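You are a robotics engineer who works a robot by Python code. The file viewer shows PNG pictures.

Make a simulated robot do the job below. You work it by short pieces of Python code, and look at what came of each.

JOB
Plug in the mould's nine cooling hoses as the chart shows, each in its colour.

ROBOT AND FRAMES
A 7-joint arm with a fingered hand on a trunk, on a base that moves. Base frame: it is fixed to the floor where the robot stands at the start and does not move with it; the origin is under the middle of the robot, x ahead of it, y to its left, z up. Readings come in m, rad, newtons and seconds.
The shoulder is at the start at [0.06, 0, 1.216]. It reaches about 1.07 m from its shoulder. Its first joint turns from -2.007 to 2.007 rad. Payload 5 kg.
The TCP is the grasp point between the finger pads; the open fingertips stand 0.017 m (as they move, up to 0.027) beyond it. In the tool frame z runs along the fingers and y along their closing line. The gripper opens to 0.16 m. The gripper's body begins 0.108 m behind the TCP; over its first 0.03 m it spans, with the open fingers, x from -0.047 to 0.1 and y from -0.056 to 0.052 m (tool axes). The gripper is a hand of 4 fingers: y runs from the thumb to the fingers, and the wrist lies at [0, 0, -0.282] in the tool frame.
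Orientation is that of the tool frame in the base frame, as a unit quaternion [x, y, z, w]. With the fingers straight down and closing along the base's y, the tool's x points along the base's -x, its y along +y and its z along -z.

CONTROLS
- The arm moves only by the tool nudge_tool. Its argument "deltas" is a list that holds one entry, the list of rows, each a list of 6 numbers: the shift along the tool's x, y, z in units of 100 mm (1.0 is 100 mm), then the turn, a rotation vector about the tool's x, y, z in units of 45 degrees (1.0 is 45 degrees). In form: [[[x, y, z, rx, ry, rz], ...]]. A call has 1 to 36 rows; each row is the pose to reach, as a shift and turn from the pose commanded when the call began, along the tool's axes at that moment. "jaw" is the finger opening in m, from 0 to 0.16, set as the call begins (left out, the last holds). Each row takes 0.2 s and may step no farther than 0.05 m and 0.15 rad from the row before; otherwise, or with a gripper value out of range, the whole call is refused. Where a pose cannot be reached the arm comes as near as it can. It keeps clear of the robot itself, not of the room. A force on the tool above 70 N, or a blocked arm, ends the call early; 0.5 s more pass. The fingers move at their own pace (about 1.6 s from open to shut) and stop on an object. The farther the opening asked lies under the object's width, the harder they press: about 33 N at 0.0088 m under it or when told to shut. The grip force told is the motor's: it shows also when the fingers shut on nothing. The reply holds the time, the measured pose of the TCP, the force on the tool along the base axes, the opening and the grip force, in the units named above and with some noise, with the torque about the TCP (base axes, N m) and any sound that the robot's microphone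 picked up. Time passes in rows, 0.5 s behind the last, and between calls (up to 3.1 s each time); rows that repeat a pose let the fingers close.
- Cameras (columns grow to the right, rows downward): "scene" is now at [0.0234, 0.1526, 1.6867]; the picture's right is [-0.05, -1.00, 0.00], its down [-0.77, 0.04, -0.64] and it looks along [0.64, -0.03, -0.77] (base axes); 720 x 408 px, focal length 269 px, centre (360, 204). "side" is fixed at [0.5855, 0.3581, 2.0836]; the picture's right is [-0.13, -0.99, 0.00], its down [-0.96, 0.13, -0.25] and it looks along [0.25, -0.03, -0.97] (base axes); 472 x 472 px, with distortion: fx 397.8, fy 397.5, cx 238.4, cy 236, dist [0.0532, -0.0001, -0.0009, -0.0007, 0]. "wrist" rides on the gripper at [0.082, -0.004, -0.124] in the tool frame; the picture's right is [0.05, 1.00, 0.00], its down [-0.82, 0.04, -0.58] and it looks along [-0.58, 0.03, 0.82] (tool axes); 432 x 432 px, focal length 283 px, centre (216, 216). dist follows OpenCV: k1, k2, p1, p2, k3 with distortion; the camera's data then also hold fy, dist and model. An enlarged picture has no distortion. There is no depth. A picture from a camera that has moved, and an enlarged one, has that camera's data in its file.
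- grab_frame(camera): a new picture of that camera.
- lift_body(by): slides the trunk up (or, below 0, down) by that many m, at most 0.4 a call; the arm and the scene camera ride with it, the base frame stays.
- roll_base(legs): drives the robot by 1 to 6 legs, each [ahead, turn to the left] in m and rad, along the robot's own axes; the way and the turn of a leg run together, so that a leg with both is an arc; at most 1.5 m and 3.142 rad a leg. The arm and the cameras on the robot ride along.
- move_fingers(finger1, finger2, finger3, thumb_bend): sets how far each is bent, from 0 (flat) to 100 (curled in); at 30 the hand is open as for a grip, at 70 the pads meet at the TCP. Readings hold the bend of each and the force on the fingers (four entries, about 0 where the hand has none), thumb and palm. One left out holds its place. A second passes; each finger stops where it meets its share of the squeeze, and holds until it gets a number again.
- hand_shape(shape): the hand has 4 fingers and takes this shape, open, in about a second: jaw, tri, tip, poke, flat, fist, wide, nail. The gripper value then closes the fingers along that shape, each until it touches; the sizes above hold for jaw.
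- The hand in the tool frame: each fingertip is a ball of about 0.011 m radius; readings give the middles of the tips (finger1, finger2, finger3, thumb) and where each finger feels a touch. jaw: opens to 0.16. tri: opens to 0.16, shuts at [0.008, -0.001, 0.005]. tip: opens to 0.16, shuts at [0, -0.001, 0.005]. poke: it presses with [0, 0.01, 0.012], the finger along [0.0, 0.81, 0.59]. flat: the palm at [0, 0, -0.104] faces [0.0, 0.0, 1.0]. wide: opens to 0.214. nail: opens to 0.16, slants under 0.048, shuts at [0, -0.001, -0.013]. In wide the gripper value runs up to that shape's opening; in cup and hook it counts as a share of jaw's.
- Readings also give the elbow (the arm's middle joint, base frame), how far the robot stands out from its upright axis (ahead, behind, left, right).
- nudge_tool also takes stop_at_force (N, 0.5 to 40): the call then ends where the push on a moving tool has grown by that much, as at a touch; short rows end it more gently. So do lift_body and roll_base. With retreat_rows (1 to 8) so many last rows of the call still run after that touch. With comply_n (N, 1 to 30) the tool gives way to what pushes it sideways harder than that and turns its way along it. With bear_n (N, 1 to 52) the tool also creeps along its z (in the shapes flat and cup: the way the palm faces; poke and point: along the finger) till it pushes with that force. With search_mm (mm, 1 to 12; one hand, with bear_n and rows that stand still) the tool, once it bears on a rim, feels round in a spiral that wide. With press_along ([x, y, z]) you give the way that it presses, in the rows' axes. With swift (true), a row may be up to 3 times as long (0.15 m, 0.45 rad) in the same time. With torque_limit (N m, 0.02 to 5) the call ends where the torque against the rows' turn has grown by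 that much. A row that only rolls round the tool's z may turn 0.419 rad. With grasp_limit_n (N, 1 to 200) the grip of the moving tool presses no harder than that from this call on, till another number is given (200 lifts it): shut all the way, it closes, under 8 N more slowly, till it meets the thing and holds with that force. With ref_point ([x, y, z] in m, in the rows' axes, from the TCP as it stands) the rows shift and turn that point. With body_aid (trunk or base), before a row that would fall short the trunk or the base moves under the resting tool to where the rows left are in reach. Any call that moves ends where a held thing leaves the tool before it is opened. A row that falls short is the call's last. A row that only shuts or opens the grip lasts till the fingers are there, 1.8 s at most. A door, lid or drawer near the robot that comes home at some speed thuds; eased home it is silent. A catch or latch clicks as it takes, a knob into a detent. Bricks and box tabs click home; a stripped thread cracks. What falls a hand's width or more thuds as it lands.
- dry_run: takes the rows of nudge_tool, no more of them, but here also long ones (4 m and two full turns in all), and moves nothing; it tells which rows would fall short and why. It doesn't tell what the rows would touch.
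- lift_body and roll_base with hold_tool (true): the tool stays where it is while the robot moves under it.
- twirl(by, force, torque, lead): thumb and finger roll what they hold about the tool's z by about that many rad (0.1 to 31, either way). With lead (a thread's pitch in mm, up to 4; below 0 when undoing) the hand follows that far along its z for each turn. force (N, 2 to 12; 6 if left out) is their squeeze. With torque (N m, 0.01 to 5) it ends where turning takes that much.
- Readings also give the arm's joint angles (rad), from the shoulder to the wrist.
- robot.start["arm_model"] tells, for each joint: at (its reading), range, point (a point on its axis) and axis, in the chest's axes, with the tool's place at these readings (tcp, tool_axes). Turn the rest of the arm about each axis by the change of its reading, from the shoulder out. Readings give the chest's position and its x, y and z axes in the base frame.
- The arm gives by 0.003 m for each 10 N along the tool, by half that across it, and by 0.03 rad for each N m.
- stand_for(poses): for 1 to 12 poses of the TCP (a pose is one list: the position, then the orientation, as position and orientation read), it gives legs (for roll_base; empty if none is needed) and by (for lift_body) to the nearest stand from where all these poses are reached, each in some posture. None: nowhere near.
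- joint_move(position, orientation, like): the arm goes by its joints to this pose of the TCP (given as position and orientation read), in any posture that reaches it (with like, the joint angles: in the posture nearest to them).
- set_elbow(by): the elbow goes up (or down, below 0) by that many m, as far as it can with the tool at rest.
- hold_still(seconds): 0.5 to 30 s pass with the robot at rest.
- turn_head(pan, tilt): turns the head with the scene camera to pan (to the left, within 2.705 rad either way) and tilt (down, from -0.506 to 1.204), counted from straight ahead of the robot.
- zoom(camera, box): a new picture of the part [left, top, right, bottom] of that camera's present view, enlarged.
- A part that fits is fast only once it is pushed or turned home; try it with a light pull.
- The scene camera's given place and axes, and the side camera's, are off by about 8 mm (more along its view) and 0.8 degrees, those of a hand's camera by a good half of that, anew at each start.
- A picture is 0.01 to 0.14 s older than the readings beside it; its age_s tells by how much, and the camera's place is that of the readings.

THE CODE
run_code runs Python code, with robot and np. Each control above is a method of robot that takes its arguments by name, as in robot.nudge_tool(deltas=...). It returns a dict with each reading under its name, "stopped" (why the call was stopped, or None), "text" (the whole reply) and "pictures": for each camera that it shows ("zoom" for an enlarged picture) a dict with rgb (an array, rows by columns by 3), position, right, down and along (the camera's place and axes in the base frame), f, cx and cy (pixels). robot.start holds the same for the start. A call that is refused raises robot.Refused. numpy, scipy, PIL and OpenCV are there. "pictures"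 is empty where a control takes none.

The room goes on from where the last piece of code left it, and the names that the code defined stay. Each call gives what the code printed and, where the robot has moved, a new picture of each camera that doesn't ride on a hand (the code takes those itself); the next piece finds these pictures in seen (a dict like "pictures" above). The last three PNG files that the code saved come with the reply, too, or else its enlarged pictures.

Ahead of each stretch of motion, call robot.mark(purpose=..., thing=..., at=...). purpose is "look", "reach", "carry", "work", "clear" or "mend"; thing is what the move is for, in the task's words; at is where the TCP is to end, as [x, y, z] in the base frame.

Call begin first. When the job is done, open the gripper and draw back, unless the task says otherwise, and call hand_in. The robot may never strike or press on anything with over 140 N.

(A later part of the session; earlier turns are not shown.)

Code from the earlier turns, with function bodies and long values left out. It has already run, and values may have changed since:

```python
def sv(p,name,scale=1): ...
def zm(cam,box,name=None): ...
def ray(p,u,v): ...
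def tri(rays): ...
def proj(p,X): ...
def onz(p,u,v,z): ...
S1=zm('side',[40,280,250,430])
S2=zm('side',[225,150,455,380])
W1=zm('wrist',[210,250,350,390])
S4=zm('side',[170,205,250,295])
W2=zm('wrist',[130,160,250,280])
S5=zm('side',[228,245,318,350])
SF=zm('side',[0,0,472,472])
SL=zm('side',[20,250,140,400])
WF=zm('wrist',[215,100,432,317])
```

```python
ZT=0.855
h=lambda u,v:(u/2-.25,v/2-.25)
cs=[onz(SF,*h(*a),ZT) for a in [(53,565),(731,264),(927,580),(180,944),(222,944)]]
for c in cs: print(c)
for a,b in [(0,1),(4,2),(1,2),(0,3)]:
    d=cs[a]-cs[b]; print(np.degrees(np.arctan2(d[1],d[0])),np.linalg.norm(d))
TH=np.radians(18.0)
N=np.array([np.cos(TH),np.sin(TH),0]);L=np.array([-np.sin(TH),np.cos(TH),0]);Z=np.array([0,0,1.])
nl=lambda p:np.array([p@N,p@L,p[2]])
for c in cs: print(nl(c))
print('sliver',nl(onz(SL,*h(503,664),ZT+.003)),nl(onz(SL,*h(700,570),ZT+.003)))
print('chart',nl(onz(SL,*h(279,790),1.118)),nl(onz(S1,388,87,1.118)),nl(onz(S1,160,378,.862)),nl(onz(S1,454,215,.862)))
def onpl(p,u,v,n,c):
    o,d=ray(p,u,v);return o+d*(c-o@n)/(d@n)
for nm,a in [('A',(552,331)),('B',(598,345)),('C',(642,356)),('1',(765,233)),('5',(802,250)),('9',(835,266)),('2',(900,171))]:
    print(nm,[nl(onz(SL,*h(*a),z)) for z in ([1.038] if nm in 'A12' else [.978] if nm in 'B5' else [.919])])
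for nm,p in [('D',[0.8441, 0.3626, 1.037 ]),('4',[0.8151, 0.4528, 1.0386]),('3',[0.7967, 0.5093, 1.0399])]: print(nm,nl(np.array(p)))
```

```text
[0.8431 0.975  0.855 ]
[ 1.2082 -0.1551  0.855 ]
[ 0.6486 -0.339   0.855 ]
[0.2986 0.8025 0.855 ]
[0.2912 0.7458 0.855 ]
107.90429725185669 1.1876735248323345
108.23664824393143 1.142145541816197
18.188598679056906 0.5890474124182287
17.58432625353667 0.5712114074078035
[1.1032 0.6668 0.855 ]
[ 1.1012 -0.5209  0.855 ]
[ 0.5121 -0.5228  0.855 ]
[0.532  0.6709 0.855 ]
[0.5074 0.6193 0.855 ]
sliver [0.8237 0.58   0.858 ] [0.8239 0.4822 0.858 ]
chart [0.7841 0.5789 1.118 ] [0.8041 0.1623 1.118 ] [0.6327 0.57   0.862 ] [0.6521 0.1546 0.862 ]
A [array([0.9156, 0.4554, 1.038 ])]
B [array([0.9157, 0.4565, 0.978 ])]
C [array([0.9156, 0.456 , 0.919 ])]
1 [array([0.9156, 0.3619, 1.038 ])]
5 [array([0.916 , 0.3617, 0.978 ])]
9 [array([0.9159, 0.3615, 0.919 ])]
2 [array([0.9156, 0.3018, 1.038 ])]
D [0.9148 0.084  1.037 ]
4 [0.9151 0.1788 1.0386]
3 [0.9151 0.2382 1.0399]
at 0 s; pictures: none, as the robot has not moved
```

```python
from scipy.spatial.transform import Rotation as Ro, Slerp
from scipy.optimize import least_squares
AM=robot.start['arm_model']
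AX=np.array(AM['axis']);AX/=np.linalg.norm(AX,axis=1)[:,None];PT=np.array(AM['point']);Q0=np.array(AM['at']);RNG=np.array(AM['range'])
def rodr(a,t):
    K=np.array([[0,-a[2],a[1]],[a[2],0,-a[0]],[-a[1],a[0],0]]);return np.eye(3)+np.sin(t)*K+(1-np.cos(t))*K@K
def fk(q,full=False):
    R=np.eye(3);t=np.zeros(3);pts=[];axs=[]
    for i in range(7):
        pts.append(R@PT[i]+t);axs.append(R@AX[i])
        Ri=rodr(AX[i],q[i]-Q0[i]);ti=PT[i]-Ri@PT[i]
        t=R@ti+t;R=R@Ri
    p=R@np.array(AM['tcp'])+t;Rt=R@np.array(AM['tool_axes']).T
    return (p,Rt,np.array(pts),np.array(axs)) if full else (p,Rt)
def ik(p,R,q0,it=60):
    q=np.array(q0,float)
    for k in range(it):
        pp,RR,pts,axs=fk(q,True)
        e=np.r_[p-pp,0.3*Ro.from_matrix(R@RR.T).as_rotvec()]
        if np.linalg.norm(e)<2e-4:break
        J=np.vstack([np.cross(axs,pp-pts).T,0.3*axs.T])
        dq=J.T@np.linalg.solve(J@J.T+1e-3*np.eye(6),e)
        m=np.abs(dq).max()
        if m>.3:dq*=.3/m
        q=np.clip(q+dq,RNG[:,0],RNG[:,1])
    return q,np.linalg.norm(e)
print(fk(robot.start['joint angles']))
# base outline
for a in [(545,880),(570,830),(620,798),(670,790),(730,800),(790,845),(830,910)]:
    print([ (onz(SF,*h(*a),z)[:2], round(np.linalg.norm(onz(SF,*h(*a),z)[:2]),3)) for z in (0.05,0.3)])
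# hose plugs
PL={'R3a':((72,136),(95,115)),'R3b':((92,155),(116,132)),'R2a':((215,135),(223,168)),'R2b':((235,135),(232,168)),'B3a':((307,157),(328,183)),'B3b':((327,140),(351,167)),'B2a':((356,241),(327,252)),'B2b':((367,269),(334,272)),'B1a':((168,258),(189,286)),'B1b':((194,244),(214,268)),'K3a':((229,364),(206,387)),'K3b':((243,389),(208,394)),'R1a':((74,207),(83,240)),'R1b':((117,209),(110,242)),'K1a':((23,303),(55,289)),'K1b':((35,323),(65,306)),'K2a':((49,367),(78,345)),'K2b':((77,397),(104,372))}
for k,(a,b) in PL.items():
    t=nl(onz(S2,*a,.864));f=nl(onz(S2,*b,.864));d=t-f
    print(k,t[:2],f[:2],round(np.degrees(np.arctan2(d[1],d[0]))),round(np.linalg.norm(d),3))
```

```text
(array([0.3753, 0.296 , 0.0762]), array([[-1.    ,  0.0005, -0.0003],
       [ 0.0005,  1.    ,  0.0002],
       [ 0.0003,  0.0002, -1.    ]]))
[(array([0.1344, 0.2585]), np.float64(0.291)), (array([0.1898, 0.2707]), np.float64(0.331))]
[(array([0.2319, 0.1848]), np.float64(0.297)), (array([0.2754, 0.2061]), np.float64(0.344))]
[(array([0.2855, 0.0573]), np.float64(0.291)), (array([0.3224, 0.0942]), np.float64(0.336))]
[(array([ 0.2876, -0.0626]), np.float64(0.294)), (array([ 0.3242, -0.0108]), np.float64(0.324))]
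[(array([ 0.2477, -0.1981]), np.float64(0.317)), (array([ 0.2893, -0.1297]), np.float64(0.317))]
[(array([ 0.1341, -0.3156]), np.float64(0.343)), (array([ 0.1896, -0.2328]), np.float64(0.3))]
[(array([-0.0111, -0.3749]), np.float64(0.375)), (array([ 0.0623, -0.2848]), np.float64(0.292))]
R3a [ 0.9875 -0.0658] [ 1.003  -0.1136] 108 0.05
R3b [ 0.9465 -0.0801] [ 0.9639 -0.1307] 109 0.053
R2a [ 0.8932 -0.2678] [ 0.841  -0.2533] -16 0.054
R2b [ 0.8798 -0.296 ] [ 0.8351 -0.2659] -34 0.054
B3a [ 0.8007 -0.3793] [ 0.7509 -0.3873] 9 0.05
B3b [ 0.8112 -0.4214] [ 0.7576 -0.4325] 12 0.055
B2a [ 0.6549 -0.3792] [ 0.6592 -0.3311] -95 0.048
B2b [ 0.6114 -0.3719] [ 0.6287 -0.3251] -110 0.05
B1a [ 0.7537 -0.1112] [ 0.7032 -0.1197] 10 0.051
B1b [ 0.7557 -0.1565] [ 0.7109 -0.1662] 12 0.046
K3a [ 0.5786 -0.1185] [ 0.5645 -0.0729] -73 0.048
K3b [ 0.5391 -0.1197] [ 0.5547 -0.0708] -108 0.051
R1a [ 0.8845 -0.0185] [ 0.833  -0.0083] -11 0.053
R1b [ 0.8536 -0.0763] [ 0.8128 -0.0436] -39 0.052
K1a [0.7865 0.1138] [0.7848 0.0621] 88 0.052
K1b [0.7525 0.1104] [0.7559 0.0597] 94 0.051
K2a [0.6869 0.1192] [0.6969 0.0674] 101 0.053
K2b [0.6318 0.1011] [0.6464 0.0504] 106 0.053
at 0 s; pictures: none, as the robot has not moved
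```

```python
rs=[robot.grab_frame(camera='wrist') for i in range(6)]
print(rs[0].keys())
for r in rs: print(r.get('position'),r.get('orientation'),r.get('time'),r['pictures']['wrist']['position'])
sc=robot.start['pictures']['scene']
print('legs',nl(onz(sc,*h(482,737),0)),nl(onz(sc,*h(508,727),0)),nl(onz(sc,*h(842,587),0)))
def toolR(yaw,tilt,roll=0):
    # yaw: direction the plug points, in bench axes (deg); tilt: fingers lean forward; roll about the plug's axis
    a=TH+np.radians(yaw);f=np.array([np.cos(a),np.sin(a),0]);y=np.cross(Z,f);t=np.radians(tilt)
    z=-Z*np.cos(t)+f*np.sin(t);R=np.c_[np.cross(y,z),y,z]
    return rodr(f,np.radians(roll))@R
B=lambda n,l,z:N*n+L*l+Z*z
def test(base,zc,poses,q0=None):
    c=B(base[0],base[1],zc);Rc=rodr(Z,TH+np.radians(base[2]))
    rng=np.random.default_rng(0)
    for nm,p,R in poses:
        sols=[]
        for k in range(14):
            q,e=ik(Rc.T@(p-c),Rc.T@R,np.r_[rng.uniform(-.8,.8),.7,rng.uniform(-.5,.5),1.4,rng.uniform(-2.5,2.5,3)])
            if e<1e-3: sols.append(q)
        sols.sort(key=lambda q:-fk(q,True)[2][3][2])
        pos=[q for q in sols if q[5]>0];neg=[q for q in sols if q[5]<0]
        print(nm,len(sols),np.round(pos[0],2) if pos else None,np.round(neg[0],2) if neg else None)
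poses=[('chart',B(.776,.37,1.088),rodr(Z,TH+np.radians(2.7))@rodr(np.array([0,1.,0]),np.radians(30))@rodr(Z,-np.pi/2)@np.diag([-1,1,-1.])),
('chart2',B(.60,.655,1.088),rodr(Z,TH+np.radians(100))@rodr(np.array([0,1.,0]),np.radians(30))@rodr(Z,-np.pi/2)@np.diag([-1,1,-1.])),
('A',B(.895,.456,1.038),toolR(0,35)),('C',B(.895,.456,.919),toolR(0,35)),('F',B(.895,.084,.919),toolR(0,35))]
for k,(a,b) in PL.items():
    t=nl(onz(S2,*a,.864));f=nl(onz(S2,*b,.864));d=t-f
    poses.append((k,B(*(f+.3*d)),toolR(np.degrees(np.arctan2(d[1],d[0])),35)))
test((.17,.14,0),1.216,poses)
```

```text
dict_keys(['stopped', 'text', 'taken', 'pictures'])
None None None [0.2936 0.2927 1.4166]
None None None [0.2936 0.2927 1.4166]
None None None [0.2936 0.2927 1.4166]
None None None [0.2936 0.2927 1.4166]
None None None [0.2936 0.2927 1.4166]
None None None [0.2936 0.2927 1.4166]
legs [0.5332 0.6507 0.    ] [0.5322 0.5822 0.    ] [ 0.5509 -0.4619  0.    ]
chart 6 [-0.43  0.96 -0.23  0.91 -0.52  2.26 -0.62] None
chart2 7 [-1.14  1.01 -0.13  0.81 -0.97  2.15 -1.44] None
A 13 [-0.37  0.68  0.26  1.61 -1.19  0.62 -0.37] [-0.56  0.67 -0.    1.61  2.49 -0.52  2.91]
C 13 [-0.39  0.89  0.23  1.61 -1.54  0.53  0.03] [-0.42  0.88  0.19  1.61  1.9  -0.5  -2.86]
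F 13 [ 0.07  0.73 -0.05  1.92  2.47  0.17  2.09] [ 0.1   0.73 -0.01  1.92 -0.47 -0.16 -1.11]
R3a 0 None None
R3b 0 None None
R2a 13 [ 0.63  0.97 -0.02  1.59  1.52  0.26  2.77] [ 0.58  0.97 -0.09  1.59 -1.45 -0.31 -0.22]
R2b 13 [ 0.61  0.96  0.02  1.62 -2.83  0.06  1.22] [ 0.58  0.96 -0.02  1.62 -0.15 -0.05 -1.38]
B3a 13 [1.16 1.15 0.32 1.26 0.33 0.69 2.92] [ 0.88  1.12 -0.15  1.25 -1.83 -0.9  -0.09]
B3b 13 [ 0.96  1.24 -0.09  0.98  0.62  1.03  2.67] [ 1.01  1.24  0.02  0.98 -2.11 -0.98  0.11]
B2a 11 [ 0.61  0.91 -0.03  1.75 -1.46  0.6   0.49] [ 0.51  0.91 -0.15  1.75  2.08 -0.51 -2.42]
B2b 9 [ 0.53  0.92 -0.13  1.72 -1.19  0.68  0.46] [-0.01  1.19 -0.87  1.72 -2.57 -0.48  2.81]
B1a 14 [ 0.34  0.83 -0.41  2.12  1.7   0.86  1.93] [ 0.93  0.79  0.24  2.12 -1.12 -0.4  -1.17]
B1b 12 [ 1.37  0.99  0.69  1.99  0.17  0.07 -3.  ] [ 0.82  0.82  0.03  1.99 -1.4  -0.56 -0.81]
K3a 10 [ 0.16  0.69 -0.08  2.49 -2.36  0.69  1.5 ] [ 0.22  0.69 -0.02  2.49  1.16 -0.72 -1.31]
K3b 10 [ 0.2   0.72  0.01  2.29 -1.48  0.75  1.16] [-0.13  0.76 -0.34  2.29  2.25 -0.51 -1.83]
R1a 13 [ 0.1   0.82 -0.17  1.99  2.65  0.35  1.92] [ 0.24  0.81 -0.01  1.99 -0.07 -0.32 -1.39]
R1b 12 [ 0.17  0.82 -0.02  1.98 -2.34  0.38  1.02] [ 0.19  0.82 -0.    1.98  1.01 -0.4  -1.95]
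K1a 10 [ 0.38  0.98 -0.    1.58  0.41  1.13  1.95] [ 0.38  0.98 -0.01  1.58 -2.11 -1.14 -0.58]
K1b 13 [ 0.4   0.96 -0.    1.63  0.35  1.15  1.86] [ 0.43  0.96  0.04  1.62 -2.21 -1.13 -0.63]
K2a 14 [ 0.41  0.89 -0.01  1.78  0.32  1.11  1.74] [ 0.46  0.9   0.06  1.78 -2.28 -1.09 -0.76]
K2b 14 [ 0.26  0.88 -0.24  1.88  0.42  1.2   1.47] [ 0.39  0.86 -0.09  1.88 -2.21 -1.13 -0.95]
at 0 s; pictures: none, as the robot has not moved
```

```python
tgt=B(.165,.14,0)[:2];d=tgt-np.array([0.0,0.0]);a=np.arctan2(d[1],d[0])
robot.mark(purpose='reach',thing='chart',at=B(.776,.37,1.088).tolist())
r=robot.roll_base(legs=[[0,float(a)],[float(np.linalg.norm(d)),0],[0,float(TH-a)]])
print(r['text']); LAST=r
print(r['pictures'].keys())
w=robot.grab_frame(camera='wrist')['pictures']['wrist']; sv(w,'a.png',2)
```

```text
time: 6.2
position: [0.3849, 0.578, 1.2913]
orientation: [-0.15, 0.989, 0.0, -0.001]
force: [0.0, -0.4, 0.6]
wrist_torque: [-0.04, 0.0, -0.02]
finger_gap: 0.16
grasp_force: 0.0
shape: jaw
bend: [30.0, 30.0, 30.0, 30.0]
finger forces: [0.0, 0.1, 0.0, 0.0, 0.0, 0.0]
fingertips: [[0.0299, 0.0899, 0.0057], [0.0, 0.0897, 0.0057], [-0.0307, 0.0898, 0.0066], [0.0002, -0.0912, 0.0035]]
joint angles: [-0.019, -0.003, 0.735, 1.747, -0.504, 1.674, -1.323]
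elbow: [0.1923, 0.2328, 1.6021]
trunk travel left (down, up): [-0.825, 0.165]
robot x, y, heading: [0.1153, 0.1833, 0.298]
stands out: [0.431, 0.302, 0.399, 0.345]
chest position: [0.1145, 0.1834, 1.2157]
chest axes: [[0.9556, 0.2946, 0.0001], [-0.2946, 0.9556, -0.0003], [-0.0002, 0.0002, 1.0]]
head pan, tilt: [-0.051, 0.876]
dict_keys([])
at 6 s; pictures: scene, side, a.png
```

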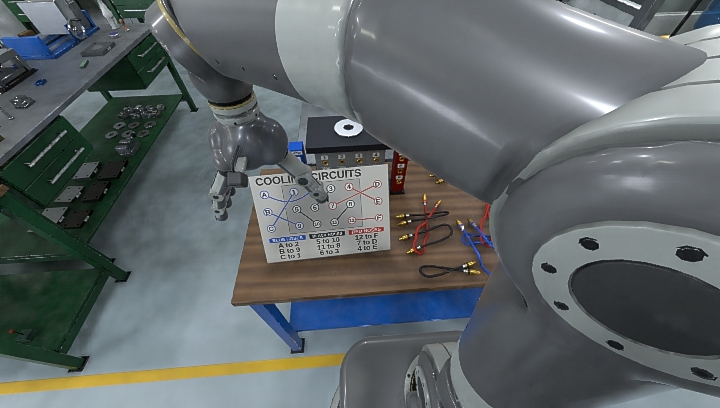

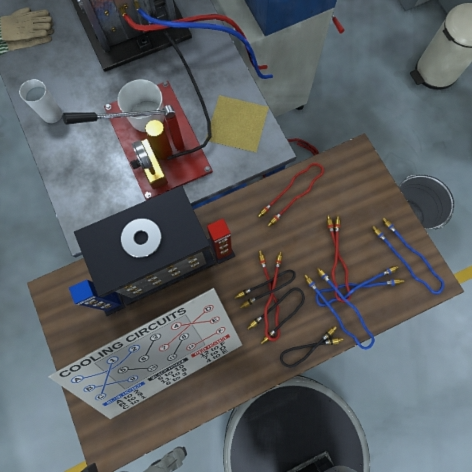

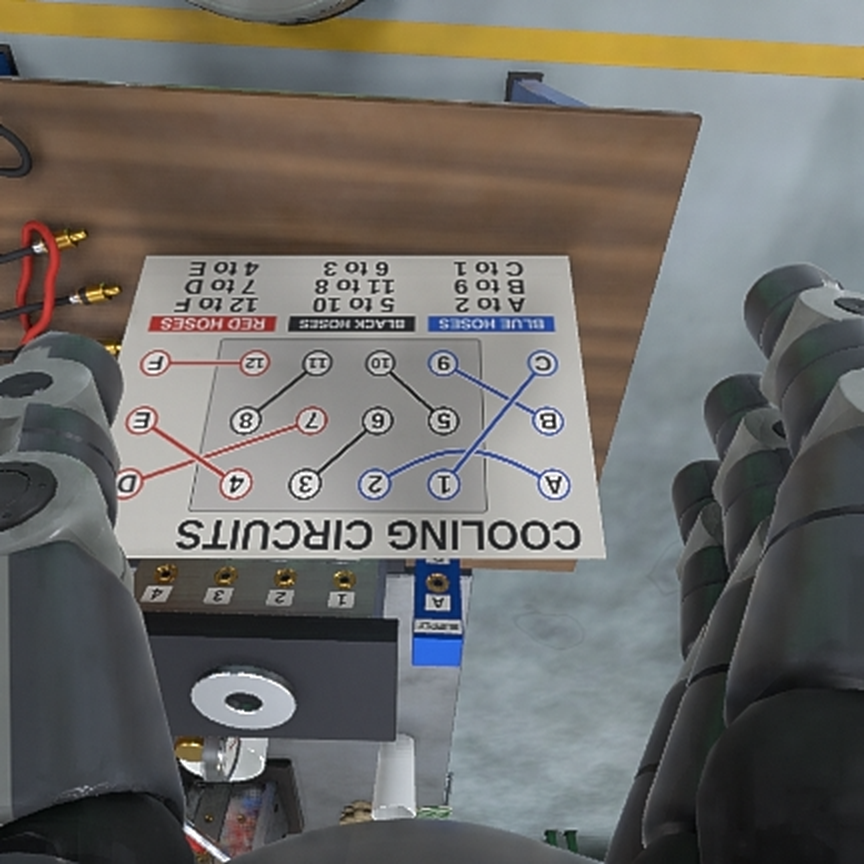

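```python
LOG=[]
def wpic(): return robot.grab_frame(camera='wrist')['pictures']['wrist']
def camR(p): 
    U,_,V=np.linalg.svd(np.c_[p['right'],p['down'],p['along']]);return U@V
def rdpose(r): return np.array(r['position']),Ro.from_quat(r['orientation']).as_matrix()
for r_,w_ in [(robot.start,W1),(LAST,w)]:
    p,R=rdpose(r_);print(R.T@(w_['position']-p),(R.T@camR(w_)).round(4).tolist())
def blend(wps,rad=0.06,vmax=0.042,wmax=0.13,ease=(True,True),acc=0.014,vend=0.006):
    """wps: list of (p,R). corner-rounded path, returns list of poses (one a row)"""
    P=np.array([w[0] for w in wps]);n=len(wps)
    rots=Ro.from_matrix([w[1] for w in wps])
    seg=np.array([max(np.linalg.norm(P[i+1]-P[i]),(rots[i].inv()*rots[i+1]).magnitude()*vmax/wmax,1e-5) for i in range(n-1)])
    S=np.r_[0,np.cumsum(seg)];sl=Slerp(S,rots)
    def at(s):
        s=np.clip(s,0,S[-1]);return np.array([np.interp(s,S,P[:,k]) for k in range(3)]),sl(s)
    rads=rad if np.ndim(rad) else [rad]*(n-2)
    def cur(s):
        for i in range(1,n-1):
            rr=min(rads[i-1],seg[i-1]*.5,seg[i]*.5)
            if rr>1e-5 and abs(s-S[i])<rr:
                t=(s-S[i]+rr)/(2*rr);pa,ra=at(S[i]-rr+t*rr);pb,rb=at(S[i]+t*rr)
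                return pa*(1-t)+pb*t,ra*Ro.from_rotvec((ra.inv()*rb).as_rotvec()*t)
        return at(s)
    ss=np.linspace(0,S[-1],400)
    v=np.full(400,vmax)
    if ease[0]: v=np.minimum(v,np.sqrt(2*acc*ss+vend**2))
    if ease[1]: v=np.minimum(v,np.sqrt(2*acc*(S[-1]-ss)+vend**2))
    T=np.r_[0,np.cumsum(np.diff(ss)/(.5*(v[1:]+v[:-1])))]
    m=max(1,int(np.ceil(T[-1])))
    out=[]
    for k in range(1,m+1):
        p,r=cur(np.interp(T[-1]*k/m,T,ss));out.append((p,r.as_matrix()))
    return out
def rows_of(poses,p0,R0):
    return [np.r_[R0.T@(p-p0)/0.1,Ro.from_matrix(R0.T@R).as_rotvec()/(np.pi/4)].tolist() for p,R in poses]
CMD=list(rdpose(LAST))
def simq(poses):
    c=np.array(LAST['chest position']);Rc=np.array(LAST['chest axes']).T;q=np.array(LAST['joint angles']);out=[]
    for p,R in poses:
        q,e=ik(Rc.T@(p-c),Rc.T@R,q);out.append(np.r_[q,e])
    return np.array(out)
def dry(wps,**k):
    poses=blend([tuple(CMD)]+wps,**k)
    sub=poses if len(poses)<=36 else [poses[int(i)] for i in np.linspace(0,len(poses)-1,36)]
    r=robot.dry_run(deltas=[rows_of(sub,*CMD)]);print(len(poses),'rows;',r['text']);return poses
def brief(r):
    p,R=rdpose(r);F=np.array(r['force'])
    print('t',r['time'],'nl',nl(p),'err',(nl(p)-nl(CMD[0]))*1000,'F',nl(F).round(1),'T',nl(np.array(r['wrist_torque'])).round(2),'gap',r['finger_gap'],'grip',r['grasp_force'],'q',np.round(r['joint angles'],2),'STOP '+str(r['stopped']) if r['stopped'] else '',{k:v for k,v in r.items() if 'sound' in k or 'hear' in k} or '')
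def run(poses,quiet=False,**kw):
    global LAST,CMD
    for i in range(0,len(poses),36):
        part=poses[i:i+36]
        r=robot.nudge_tool(deltas=[rows_of(part,*CMD)],**kw);LAST=r;LOG.append(r['text'])
        if r['stopped']:
            CMD=list(rdpose(r));brief(r);return r
        CMD=list(part[-1])
    if not quiet: brief(r)
    return r
def go(wps,rad=0.06,vmax=0.042,wmax=0.13,ease=(True,True),hold=0,**kw):
    poses=blend([tuple(CMD)]+wps,rad,vmax,wmax,ease)
    return run(poses+[poses[-1]]*hold,**kw)
def chartR(yaw,tilt=30.3): return rodr(Z,TH+np.radians(yaw))@rodr(np.array([0,1.,0]),np.radians(tilt))@rodr(Z,-np.pi/2)@np.diag([-1,1,-1.])
# chart's top edge from three views
WC=zm('wrist',[50,110,330,390]); sv(WC,'a.png',2)
Rg=chartR(2.7);top=B(.794,.37,1.118)
ps=dry([(top-Rg[:,2]*.07,Rg)]); print(simq(ps)[::4].round(2))
```

```text
[ 0.081  -0.0051 -0.125 ] [[0.052, -0.8168, -0.5746], [0.9986, 0.0427, 0.0296], [0.0004, -0.5753, 0.8179]]
[ 0.0816 -0.0042 -0.1247] [[0.0482, -0.8158, -0.5763], [0.9988, 0.0393, 0.0279], [-0.0001, -0.577, 0.8168]]
15 rows; would fall short: row 13, 14, 15 (row 13: joint 6 at its end (1 is at the shoulder); short by 0.014 m and 0.07 rad; the last pose is in reach with the trunk moved by 0.15 m; with body_aid the robot looks for a place from which the rows are in reach)
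fingertips at the last pose, as now bent (base frame): [[0.734, 0.662, 1.129], [0.745, 0.634, 1.129], [0.755, 0.606, 1.129], [0.599, 0.579, 1.222]]
[[-0.02  0.03  0.74  1.73 -0.53  1.69 -1.29  0.  ]
 [-0.09  0.34  0.67  1.49 -0.78  1.89 -0.96  0.  ]
 [-0.2   0.67  0.5   1.1  -1.    2.22 -0.8   0.  ]
 [-0.4   1.06 -0.2   0.44 -1.3   2.86 -1.42  0.11]]
at 6 s; pictures: scene, side, a.png
```

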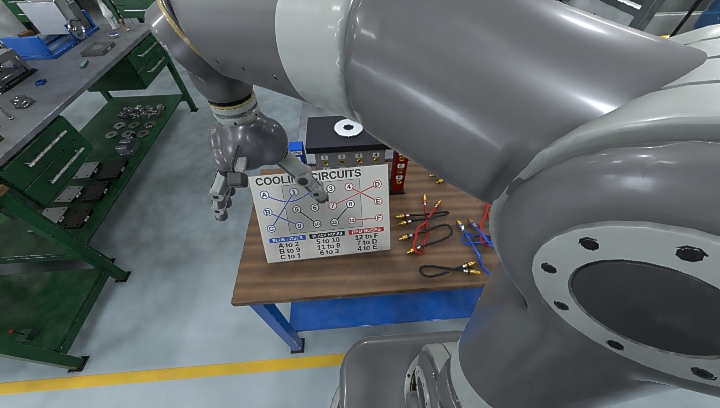

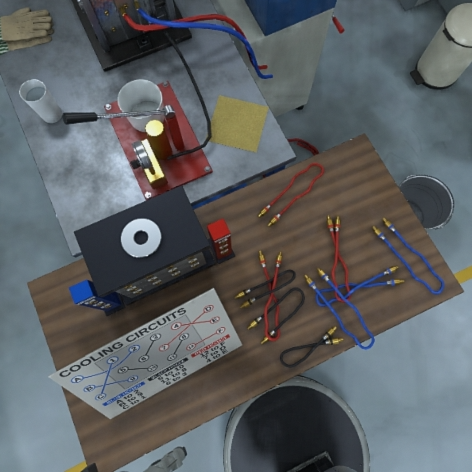

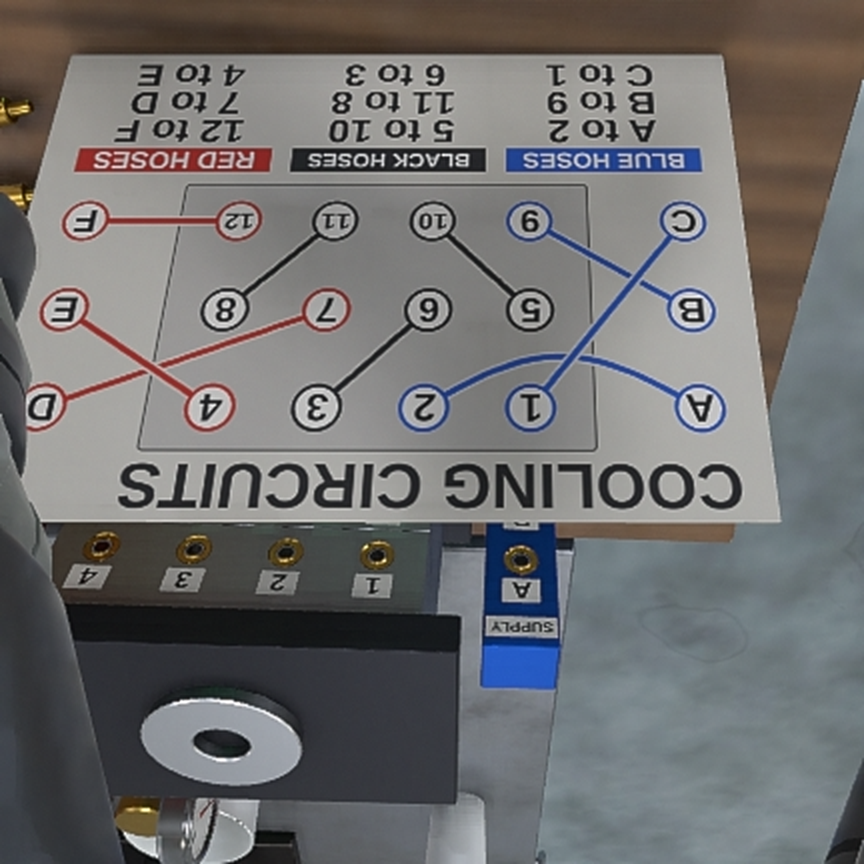

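```python
for nm,a,b in [('TL',(22,281),(780,521)),('BL',(160,378),(722,55)),('BR',(454,215),(72,55))]:
    x,e=tri([ray(S1,*a),ray(WC,*h(*b))]);print(nm,nl(x),e[0])
for nm,a,b in [('A',(552,331),(521,559)),('1',(765,233),(377,555)),('2',(900,171),(285,551))]:
    x,e=tri([ray(SL,*h(*a)),ray(WC,*h(*b))]);print(nm,nl(x),e[0])
for nm,a,b in [('4',(405,400),(102,547)),('3',(577,376),(194,549)),('2',(752,348),(285,551))]:
    x,e=tri([ray(W1,*h(*a)),ray(WC,*h(*b))]);print(nm,nl(x),e[0])
x,e=tri([ray(W2,*h(744,110)),ray(WC,*h(72,55))]);print('BR',nl(x),e[0])
Rg=chartR(2.7,28)
ps=dry([(B(.76,.372,1.20),chartR(2.7,10)),(B(.797,.37,1.145),chartR(2.7,20)),(B(.776,.37,1.088),Rg),(B(.75,.37,1.11),Rg),(B(.64,.42,1.125),chartR(20,28)),(B(.60,.56,1.125),chartR(70,28)),(B(.61,.655,1.115),chartR(100,28)),(B(.61,.655,1.088),chartR(100,28))],rad=.02); print(simq(ps)[::3].round(2))
```

```text
TL [0.7845 0.5737 1.1199] 0.002747564601399833
BL [0.6328 0.5653 0.8735] 0.0008075320543695417
BR [0.6514 0.154  0.8619] 0.0008828933061648332
A [0.9145 0.4519 1.0387] 0.0032011455038949547
1 [0.9139 0.3585 1.039 ] 0.003464270570695598
2 [0.914  0.2987 1.0376] 0.003490793827883718
4 [0.9172 0.1755 1.035 ] 0.0016461212868314039
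3 [0.9161 0.2355 1.0365] 0.002170647758526818
2 [0.9153 0.2947 1.037 ] 0.0021344721246450487
BR [0.6534 0.1506 0.8575] 0.0013359107396750715
33 rows; every row is in reach
fingertips at the last pose, as now bent (base frame): [[0.317, 0.864, 1.041], [0.344, 0.878, 1.041], [0.37, 0.892, 1.041], [0.418, 0.737, 1.128]]
[[-0.02  0.02  0.74  1.74 -0.52  1.67 -1.29  0.  ]
 [-0.03  0.15  0.71  1.67 -0.6   1.69 -0.98  0.  ]
 [-0.06  0.29  0.63  1.56 -0.68  1.73 -0.66  0.  ]
 [-0.09  0.44  0.54  1.42 -0.73  1.78 -0.38  0.  ]
 [-0.13  0.58  0.45  1.24 -0.75  1.85 -0.13  0.  ]
 [-0.18  0.94  0.38  0.93 -0.88  2.16 -0.33  0.  ]
 [-0.2   0.74  0.46  1.29 -0.8   2.01 -0.27  0.  ]
 [-0.34  0.73  0.53  1.31 -0.92  2.05 -0.41  0.  ]
 [-0.53  0.8   0.54  1.19 -1.12  2.17 -0.69  0.  ]
 [-0.72  0.89  0.52  1.02 -1.32  2.27 -1.01  0.  ]
 [-0.9   1.02  0.44  0.76 -1.48  2.33 -1.4   0.  ]]
at 6 s; pictures: scene, side
```

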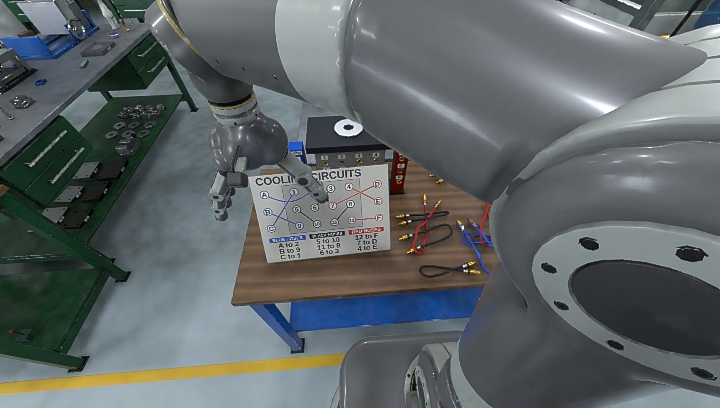

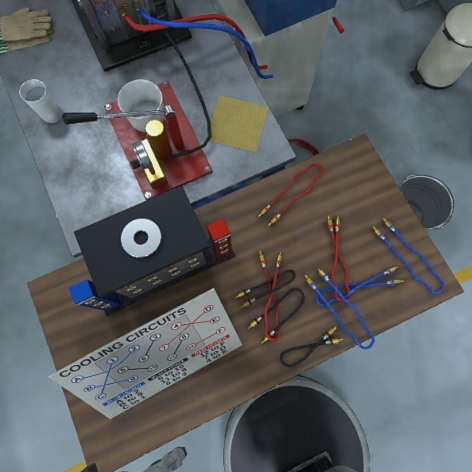

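```python
r=go([(B(.76,.366,1.21),chartR(2.7,10)),(B(.797,.364,1.15),chartR(2.7,20))],rad=.04,jaw=0.07)
print(r['text']); print(r['pictures'].keys())
w=wpic(); sv(w,'a.png',2)
p,R=rdpose(r);print(R.T@(w['position']-p),(R.T@camR(w)).round(4).tolist())
```

```text
t 9.8 nl [0.7987 0.3624 1.1495] err [ 1.6878 -1.5695 -0.5   ] F [-0.5  0.3 -0.7] T [-0.01 -0.05  0.02] gap 0.07 grip 0.1 q [-0.18  0.86  0.35  0.92 -0.87  2.14 -0.34]  
time: 9.8
position: [0.6476, 0.5915, 1.1495]
orientation: [0.561, 0.809, -0.143, -0.1]
force: [-0.6, 0.1, -0.7]
wrist_torque: [0.01, -0.05, 0.02]
finger_gap: 0.07
grasp_force: 0.1
shape: jaw
bend: [53.0, 53.0, 53.0, 53.0]
finger forces: [0.1, 0.0, 0.0, 0.1, 0.1, 0.0]
fingertips: [[0.0295, 0.0451, 0.0059], [-0.0006, 0.0447, 0.0062], [-0.03, 0.0451, 0.006], [-0.0001, -0.0478, 0.0039]]
joint angles: [-0.182, 0.857, 0.353, 0.916, -0.871, 2.142, -0.335]
elbow: [0.4465, 0.3609, 1.4408]
joints allow a turn about the tool's z of: [4.363, -2.793]
trunk travel left (down, up): [-0.825, 0.165]
robot x, y, heading: [0.1153, 0.1833, 0.3]
stands out: [0.786, 0.302, 0.345, 0.345]
chest position: [0.1147, 0.183, 1.2158]
chest axes: [[0.9553, 0.2957, 0.0], [-0.2957, 0.9553, 0.0001], [0.0, -0.0001, 1.0]]
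head pan, tilt: [-0.051, 0.876]
dict_keys([])
[ 0.082  -0.0047 -0.1245] [[0.0508, -0.8146, -0.5778], [0.9987, 0.0405, 0.0308], [-0.0017, -0.5787, 0.8156]]
at 10 s; pictures: scene, side, a.png
```

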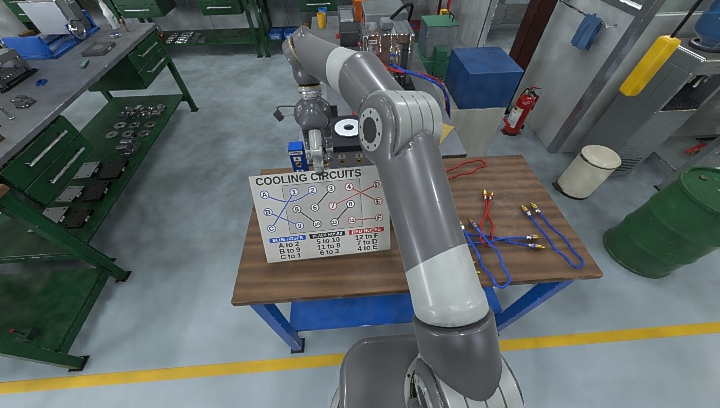

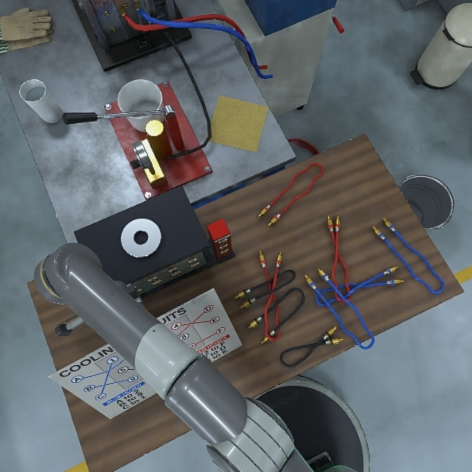

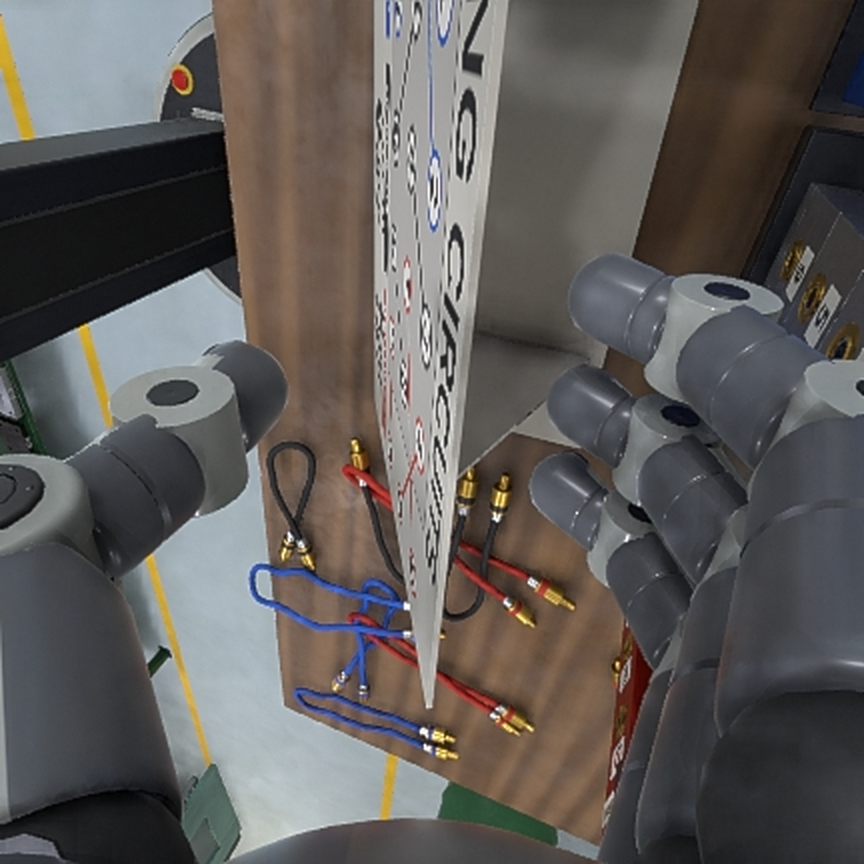

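```python
Rg=chartR(2.7,28)
G0=B(.777,.364,1.089)
r=go([(G0,Rg)],vmax=.025)
r=run([tuple(CMD)],jaw=0.0); print(r['finger forces'],r['fingertips'])
w=wpic(); sv(w,'a.png',1.5)
```

```text
t 11.0 nl [0.7786 0.363  1.0879] err [ 1.571  -1.0265 -1.1   ] F [-0.1  0.3  0. ] T [-0.01 -0.02  0.  ] gap 0.07 grip 0.2 q [-0.18  0.96  0.34  0.94 -0.85  2.17 -0.36]  
t 14.7 nl [0.7778 0.3614 1.0884] err [ 0.7603 -2.5506 -0.6   ] F [-0.2  0.1 -0.9] T [ 0.03 -0.09 -0.02] gap 0.0 grip 33.3 q [-0.18  0.95  0.34  0.94 -0.85  2.16 -0.36]  
[10.0, 10.5, 10.3, 0.1, 29.5, 0.1] [[0.0302, 0.0075, 0.0059], [-0.0002, 0.0078, 0.0064], [-0.0299, 0.0081, 0.0051], [0.001, -0.0117, 0.0035]]
at 15 s; pictures: scene, side, a.png
```

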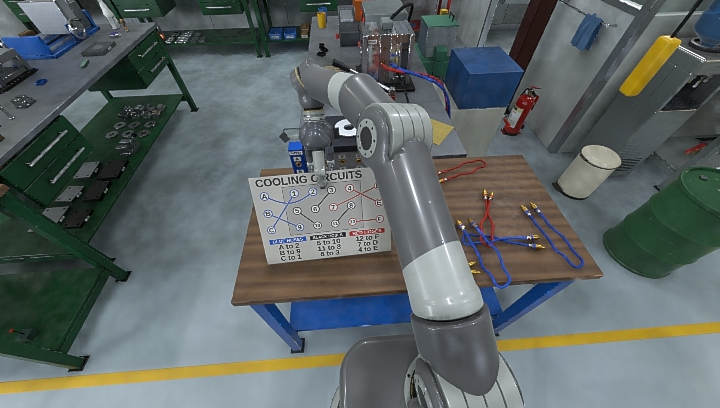

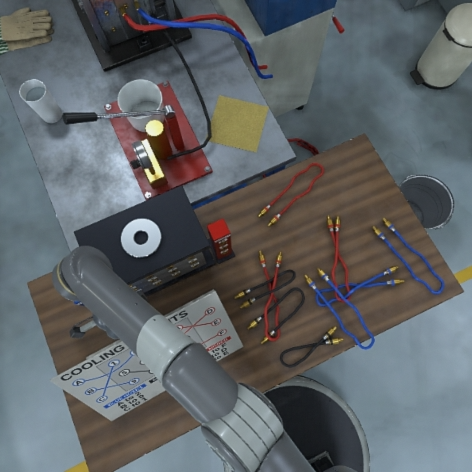

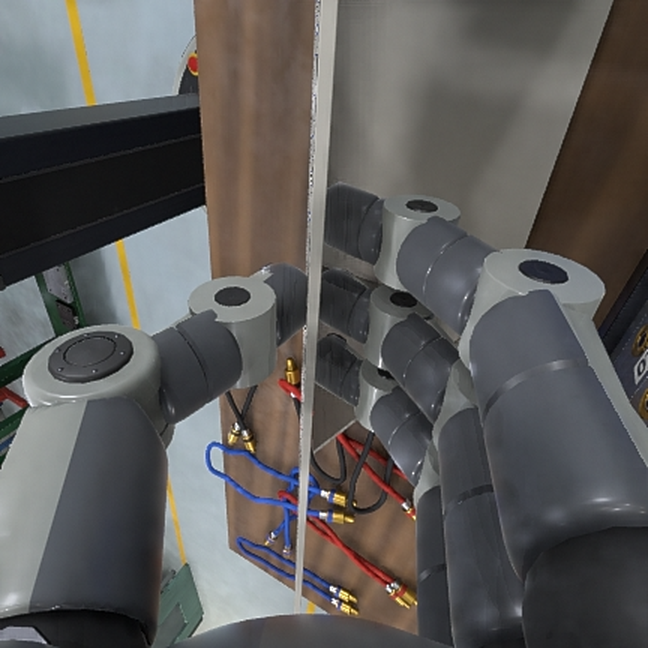

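```python
robot.mark(purpose='carry',thing='chart',at=B(.61,.655,1.089).tolist())
r=go([(B(.765,.366,1.112),Rg),(B(.73,.375,1.122),Rg)],vmax=.012,stop_at_force=15,hold=2)
print(r['finger forces'])
w=wpic(); sv(w,'a.png',1.5)
```

```text
t 17.7 nl [0.7306 0.3737 1.1226] err [ 0.6428 -1.2904  0.6   ] F [ 0.5  0.4 -3.4] T [-0.04 -0.08  0.  ] gap 0.0 grip 32.7 q [-0.16  0.8   0.4   1.15 -0.78  2.08 -0.25]  
[10.4, 10.5, 10.4, 0.0, 30.1, 0.0]
at 18 s; pictures: scene, side, a.png
```

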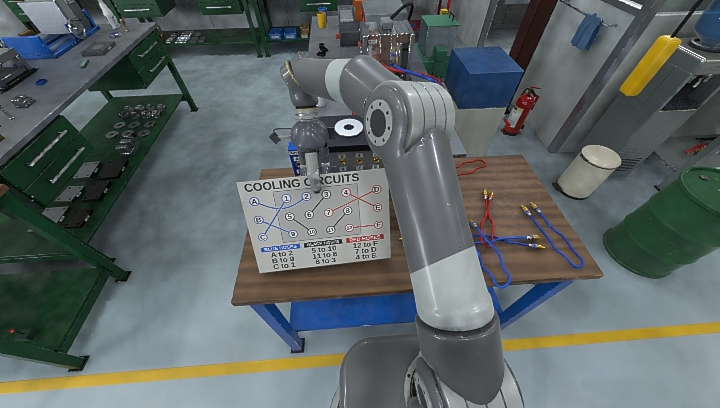

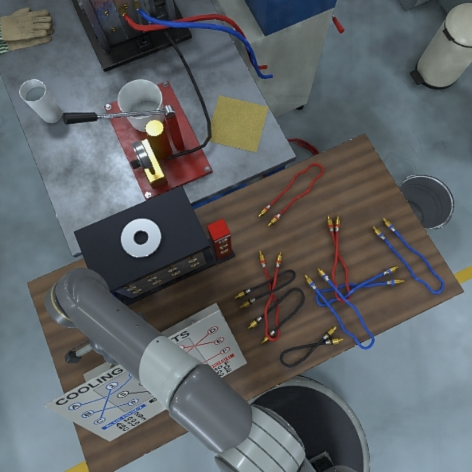

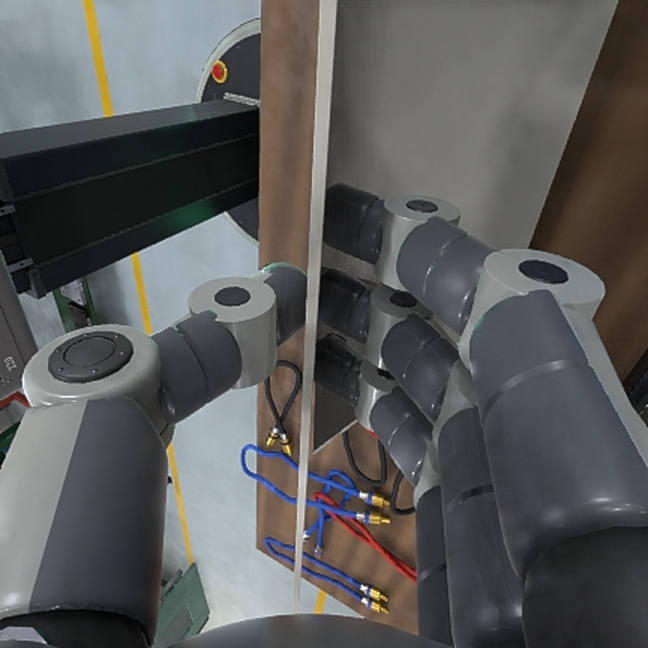

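```python
Rp=chartR(105,29);G1=B(.59,.645,1.089)
robot.mark(purpose='carry',thing='chart',at=G1.tolist())
wps=[(B(.63,.43,1.125),chartR(22,29)),(B(.59,.56,1.125),chartR(72,29)),(G1+Z*.03,Rp),(G1+Z*.012,Rp)]
ps=dry(wps,rad=[.08,.08,.015],vmax=.025,wmax=.08)
r=run(ps)
r=go([(G1-Z*.003,Rp)],vmax=.004,stop_at_force=4,hold=2)
w=wpic(); sv(w,'a.png',1.5)
```

```text
25 rows; every row is in reach
fingertips at the last pose, as now bent (base frame): [[0.336, 0.782, 1.092], [0.361, 0.798, 1.092], [0.386, 0.814, 1.092], [0.37, 0.785, 1.105]]
t 23.2 nl [0.5918 0.6434 1.1011] err [ 1.7913 -1.5825  0.1   ] F [-0.5 -0.3 -2.1] T [ 0.15  0.05 -0.02] gap 0.0 grip 32.8 q [-0.88  0.97  0.52  0.94 -1.47  2.2  -1.31]  
t 25.0 nl [0.5919 0.6441 1.0877] err [ 1.9125 -0.8858  1.7   ] F [-0.1  0.3  0.9] T [ 0.08 -0.02  0.03] gap 0.0 grip 32.9 q [-0.87  0.98  0.52  0.96 -1.46  2.16 -1.27]
at 25 s; pictures: scene, side, a.png
```

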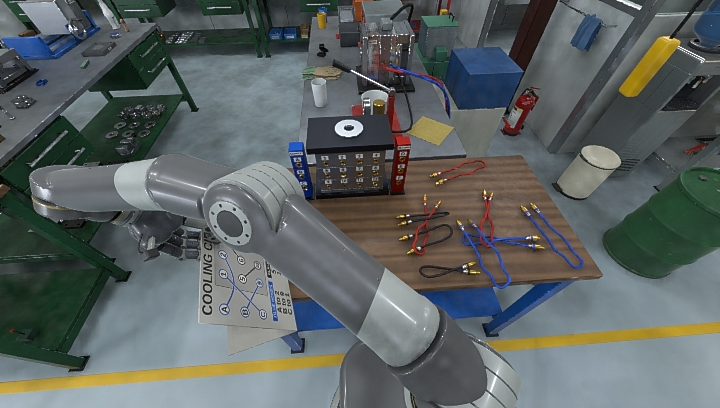

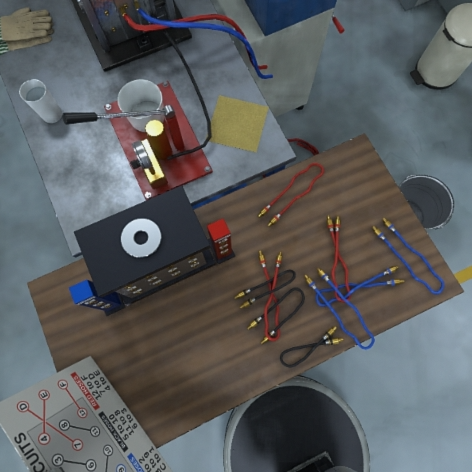

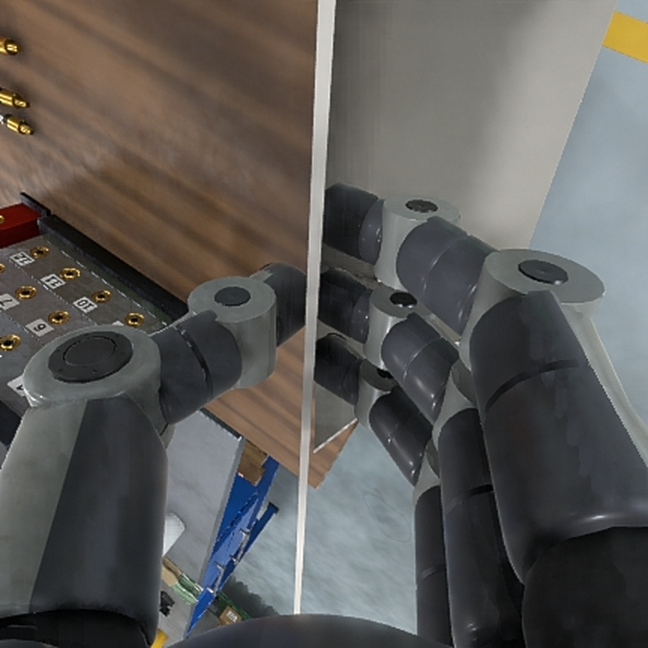

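```python
robot.mark(purpose='clear',thing='chart',at=B(.59,.66,1.16).tolist())
r=run([tuple(CMD)],jaw=0.06)
CM=zm('scene',[282,125,418,202]); sv(CM,'a.png',1.6)
CH=zm('scene',[390,180,590,293]); sv(CH,'b.png',1.8)
w=wpic(); sv(w,'c.png',1)
```

```text
t 26.6 nl [0.5909 0.6431 1.086 ] err [ 0.9401 -1.9368  0.    ] F [ 0.6  0.2 -0.5] T [-0.02 -0.    0.01] gap 0.059 grip 0.1 q [-0.87  0.98  0.52  0.96 -1.46  2.16 -1.27]
at 27 s; pictures: scene, side, a.png, b.png, c.png
```

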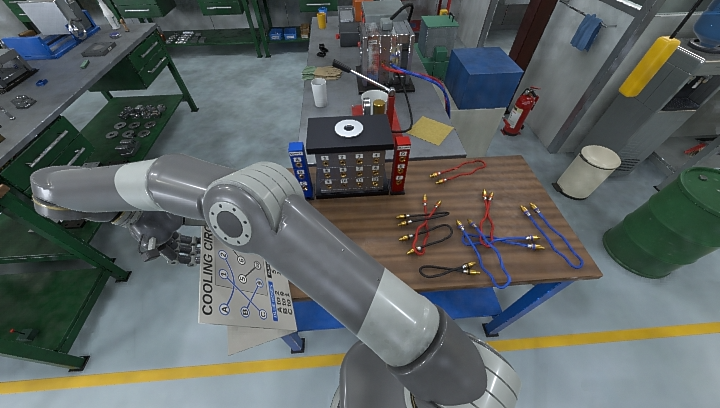

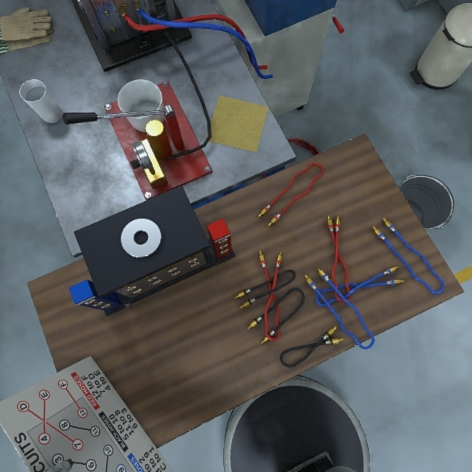

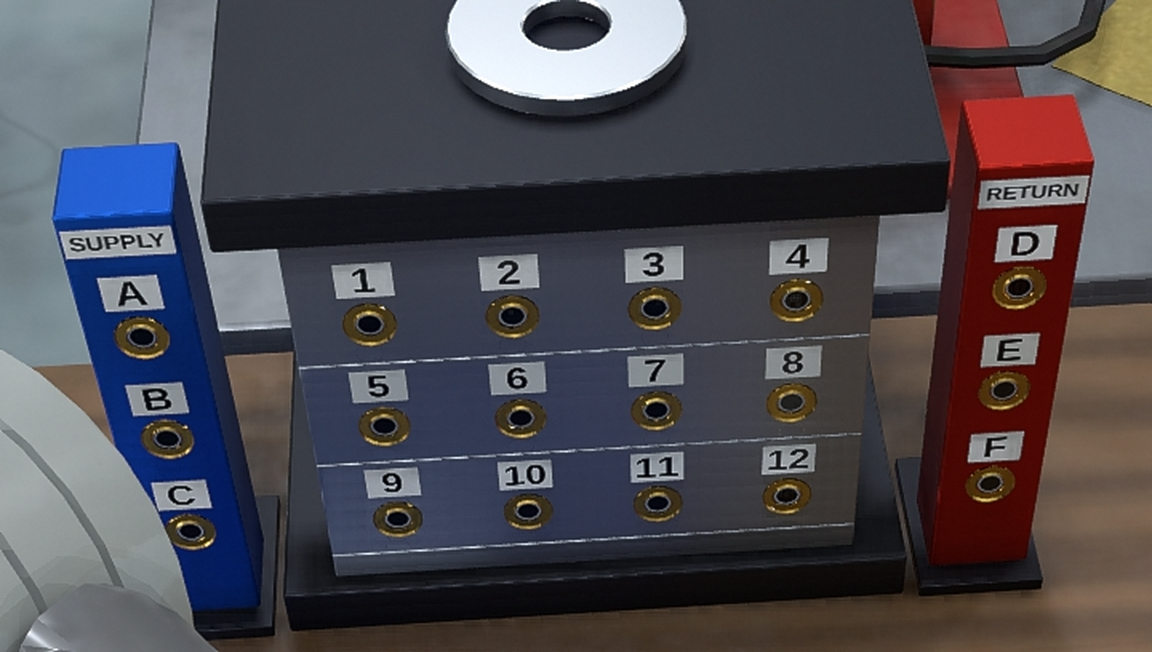

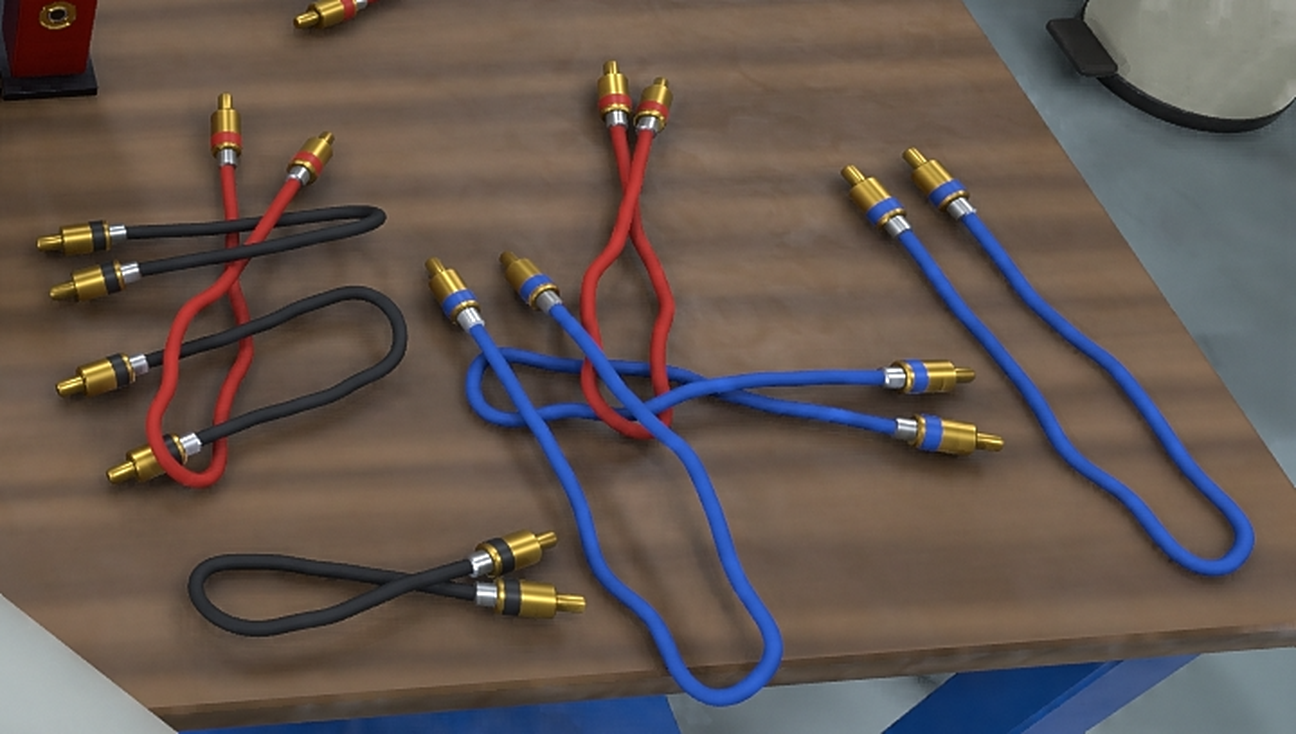

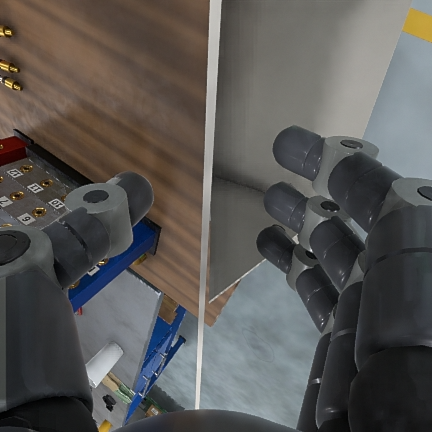

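```python
WP=zm('wrist',[0,130,100,230]); WT=zm('wrist',[90,100,350,360])
p1=zm('scene',[335,165,385,193]); sv(p1,'a.png',1.3)
p2=zm('side',[255,190,295,230]); sv(p2,'b.png',2); print(p2['f'])
sv(WP,'c.png',2)
TIPS1=np.array(LAST['fingertips']);RD1=LAST
```

```text
4693.2
at 27 s; pictures: a.png, b.png, c.png
```

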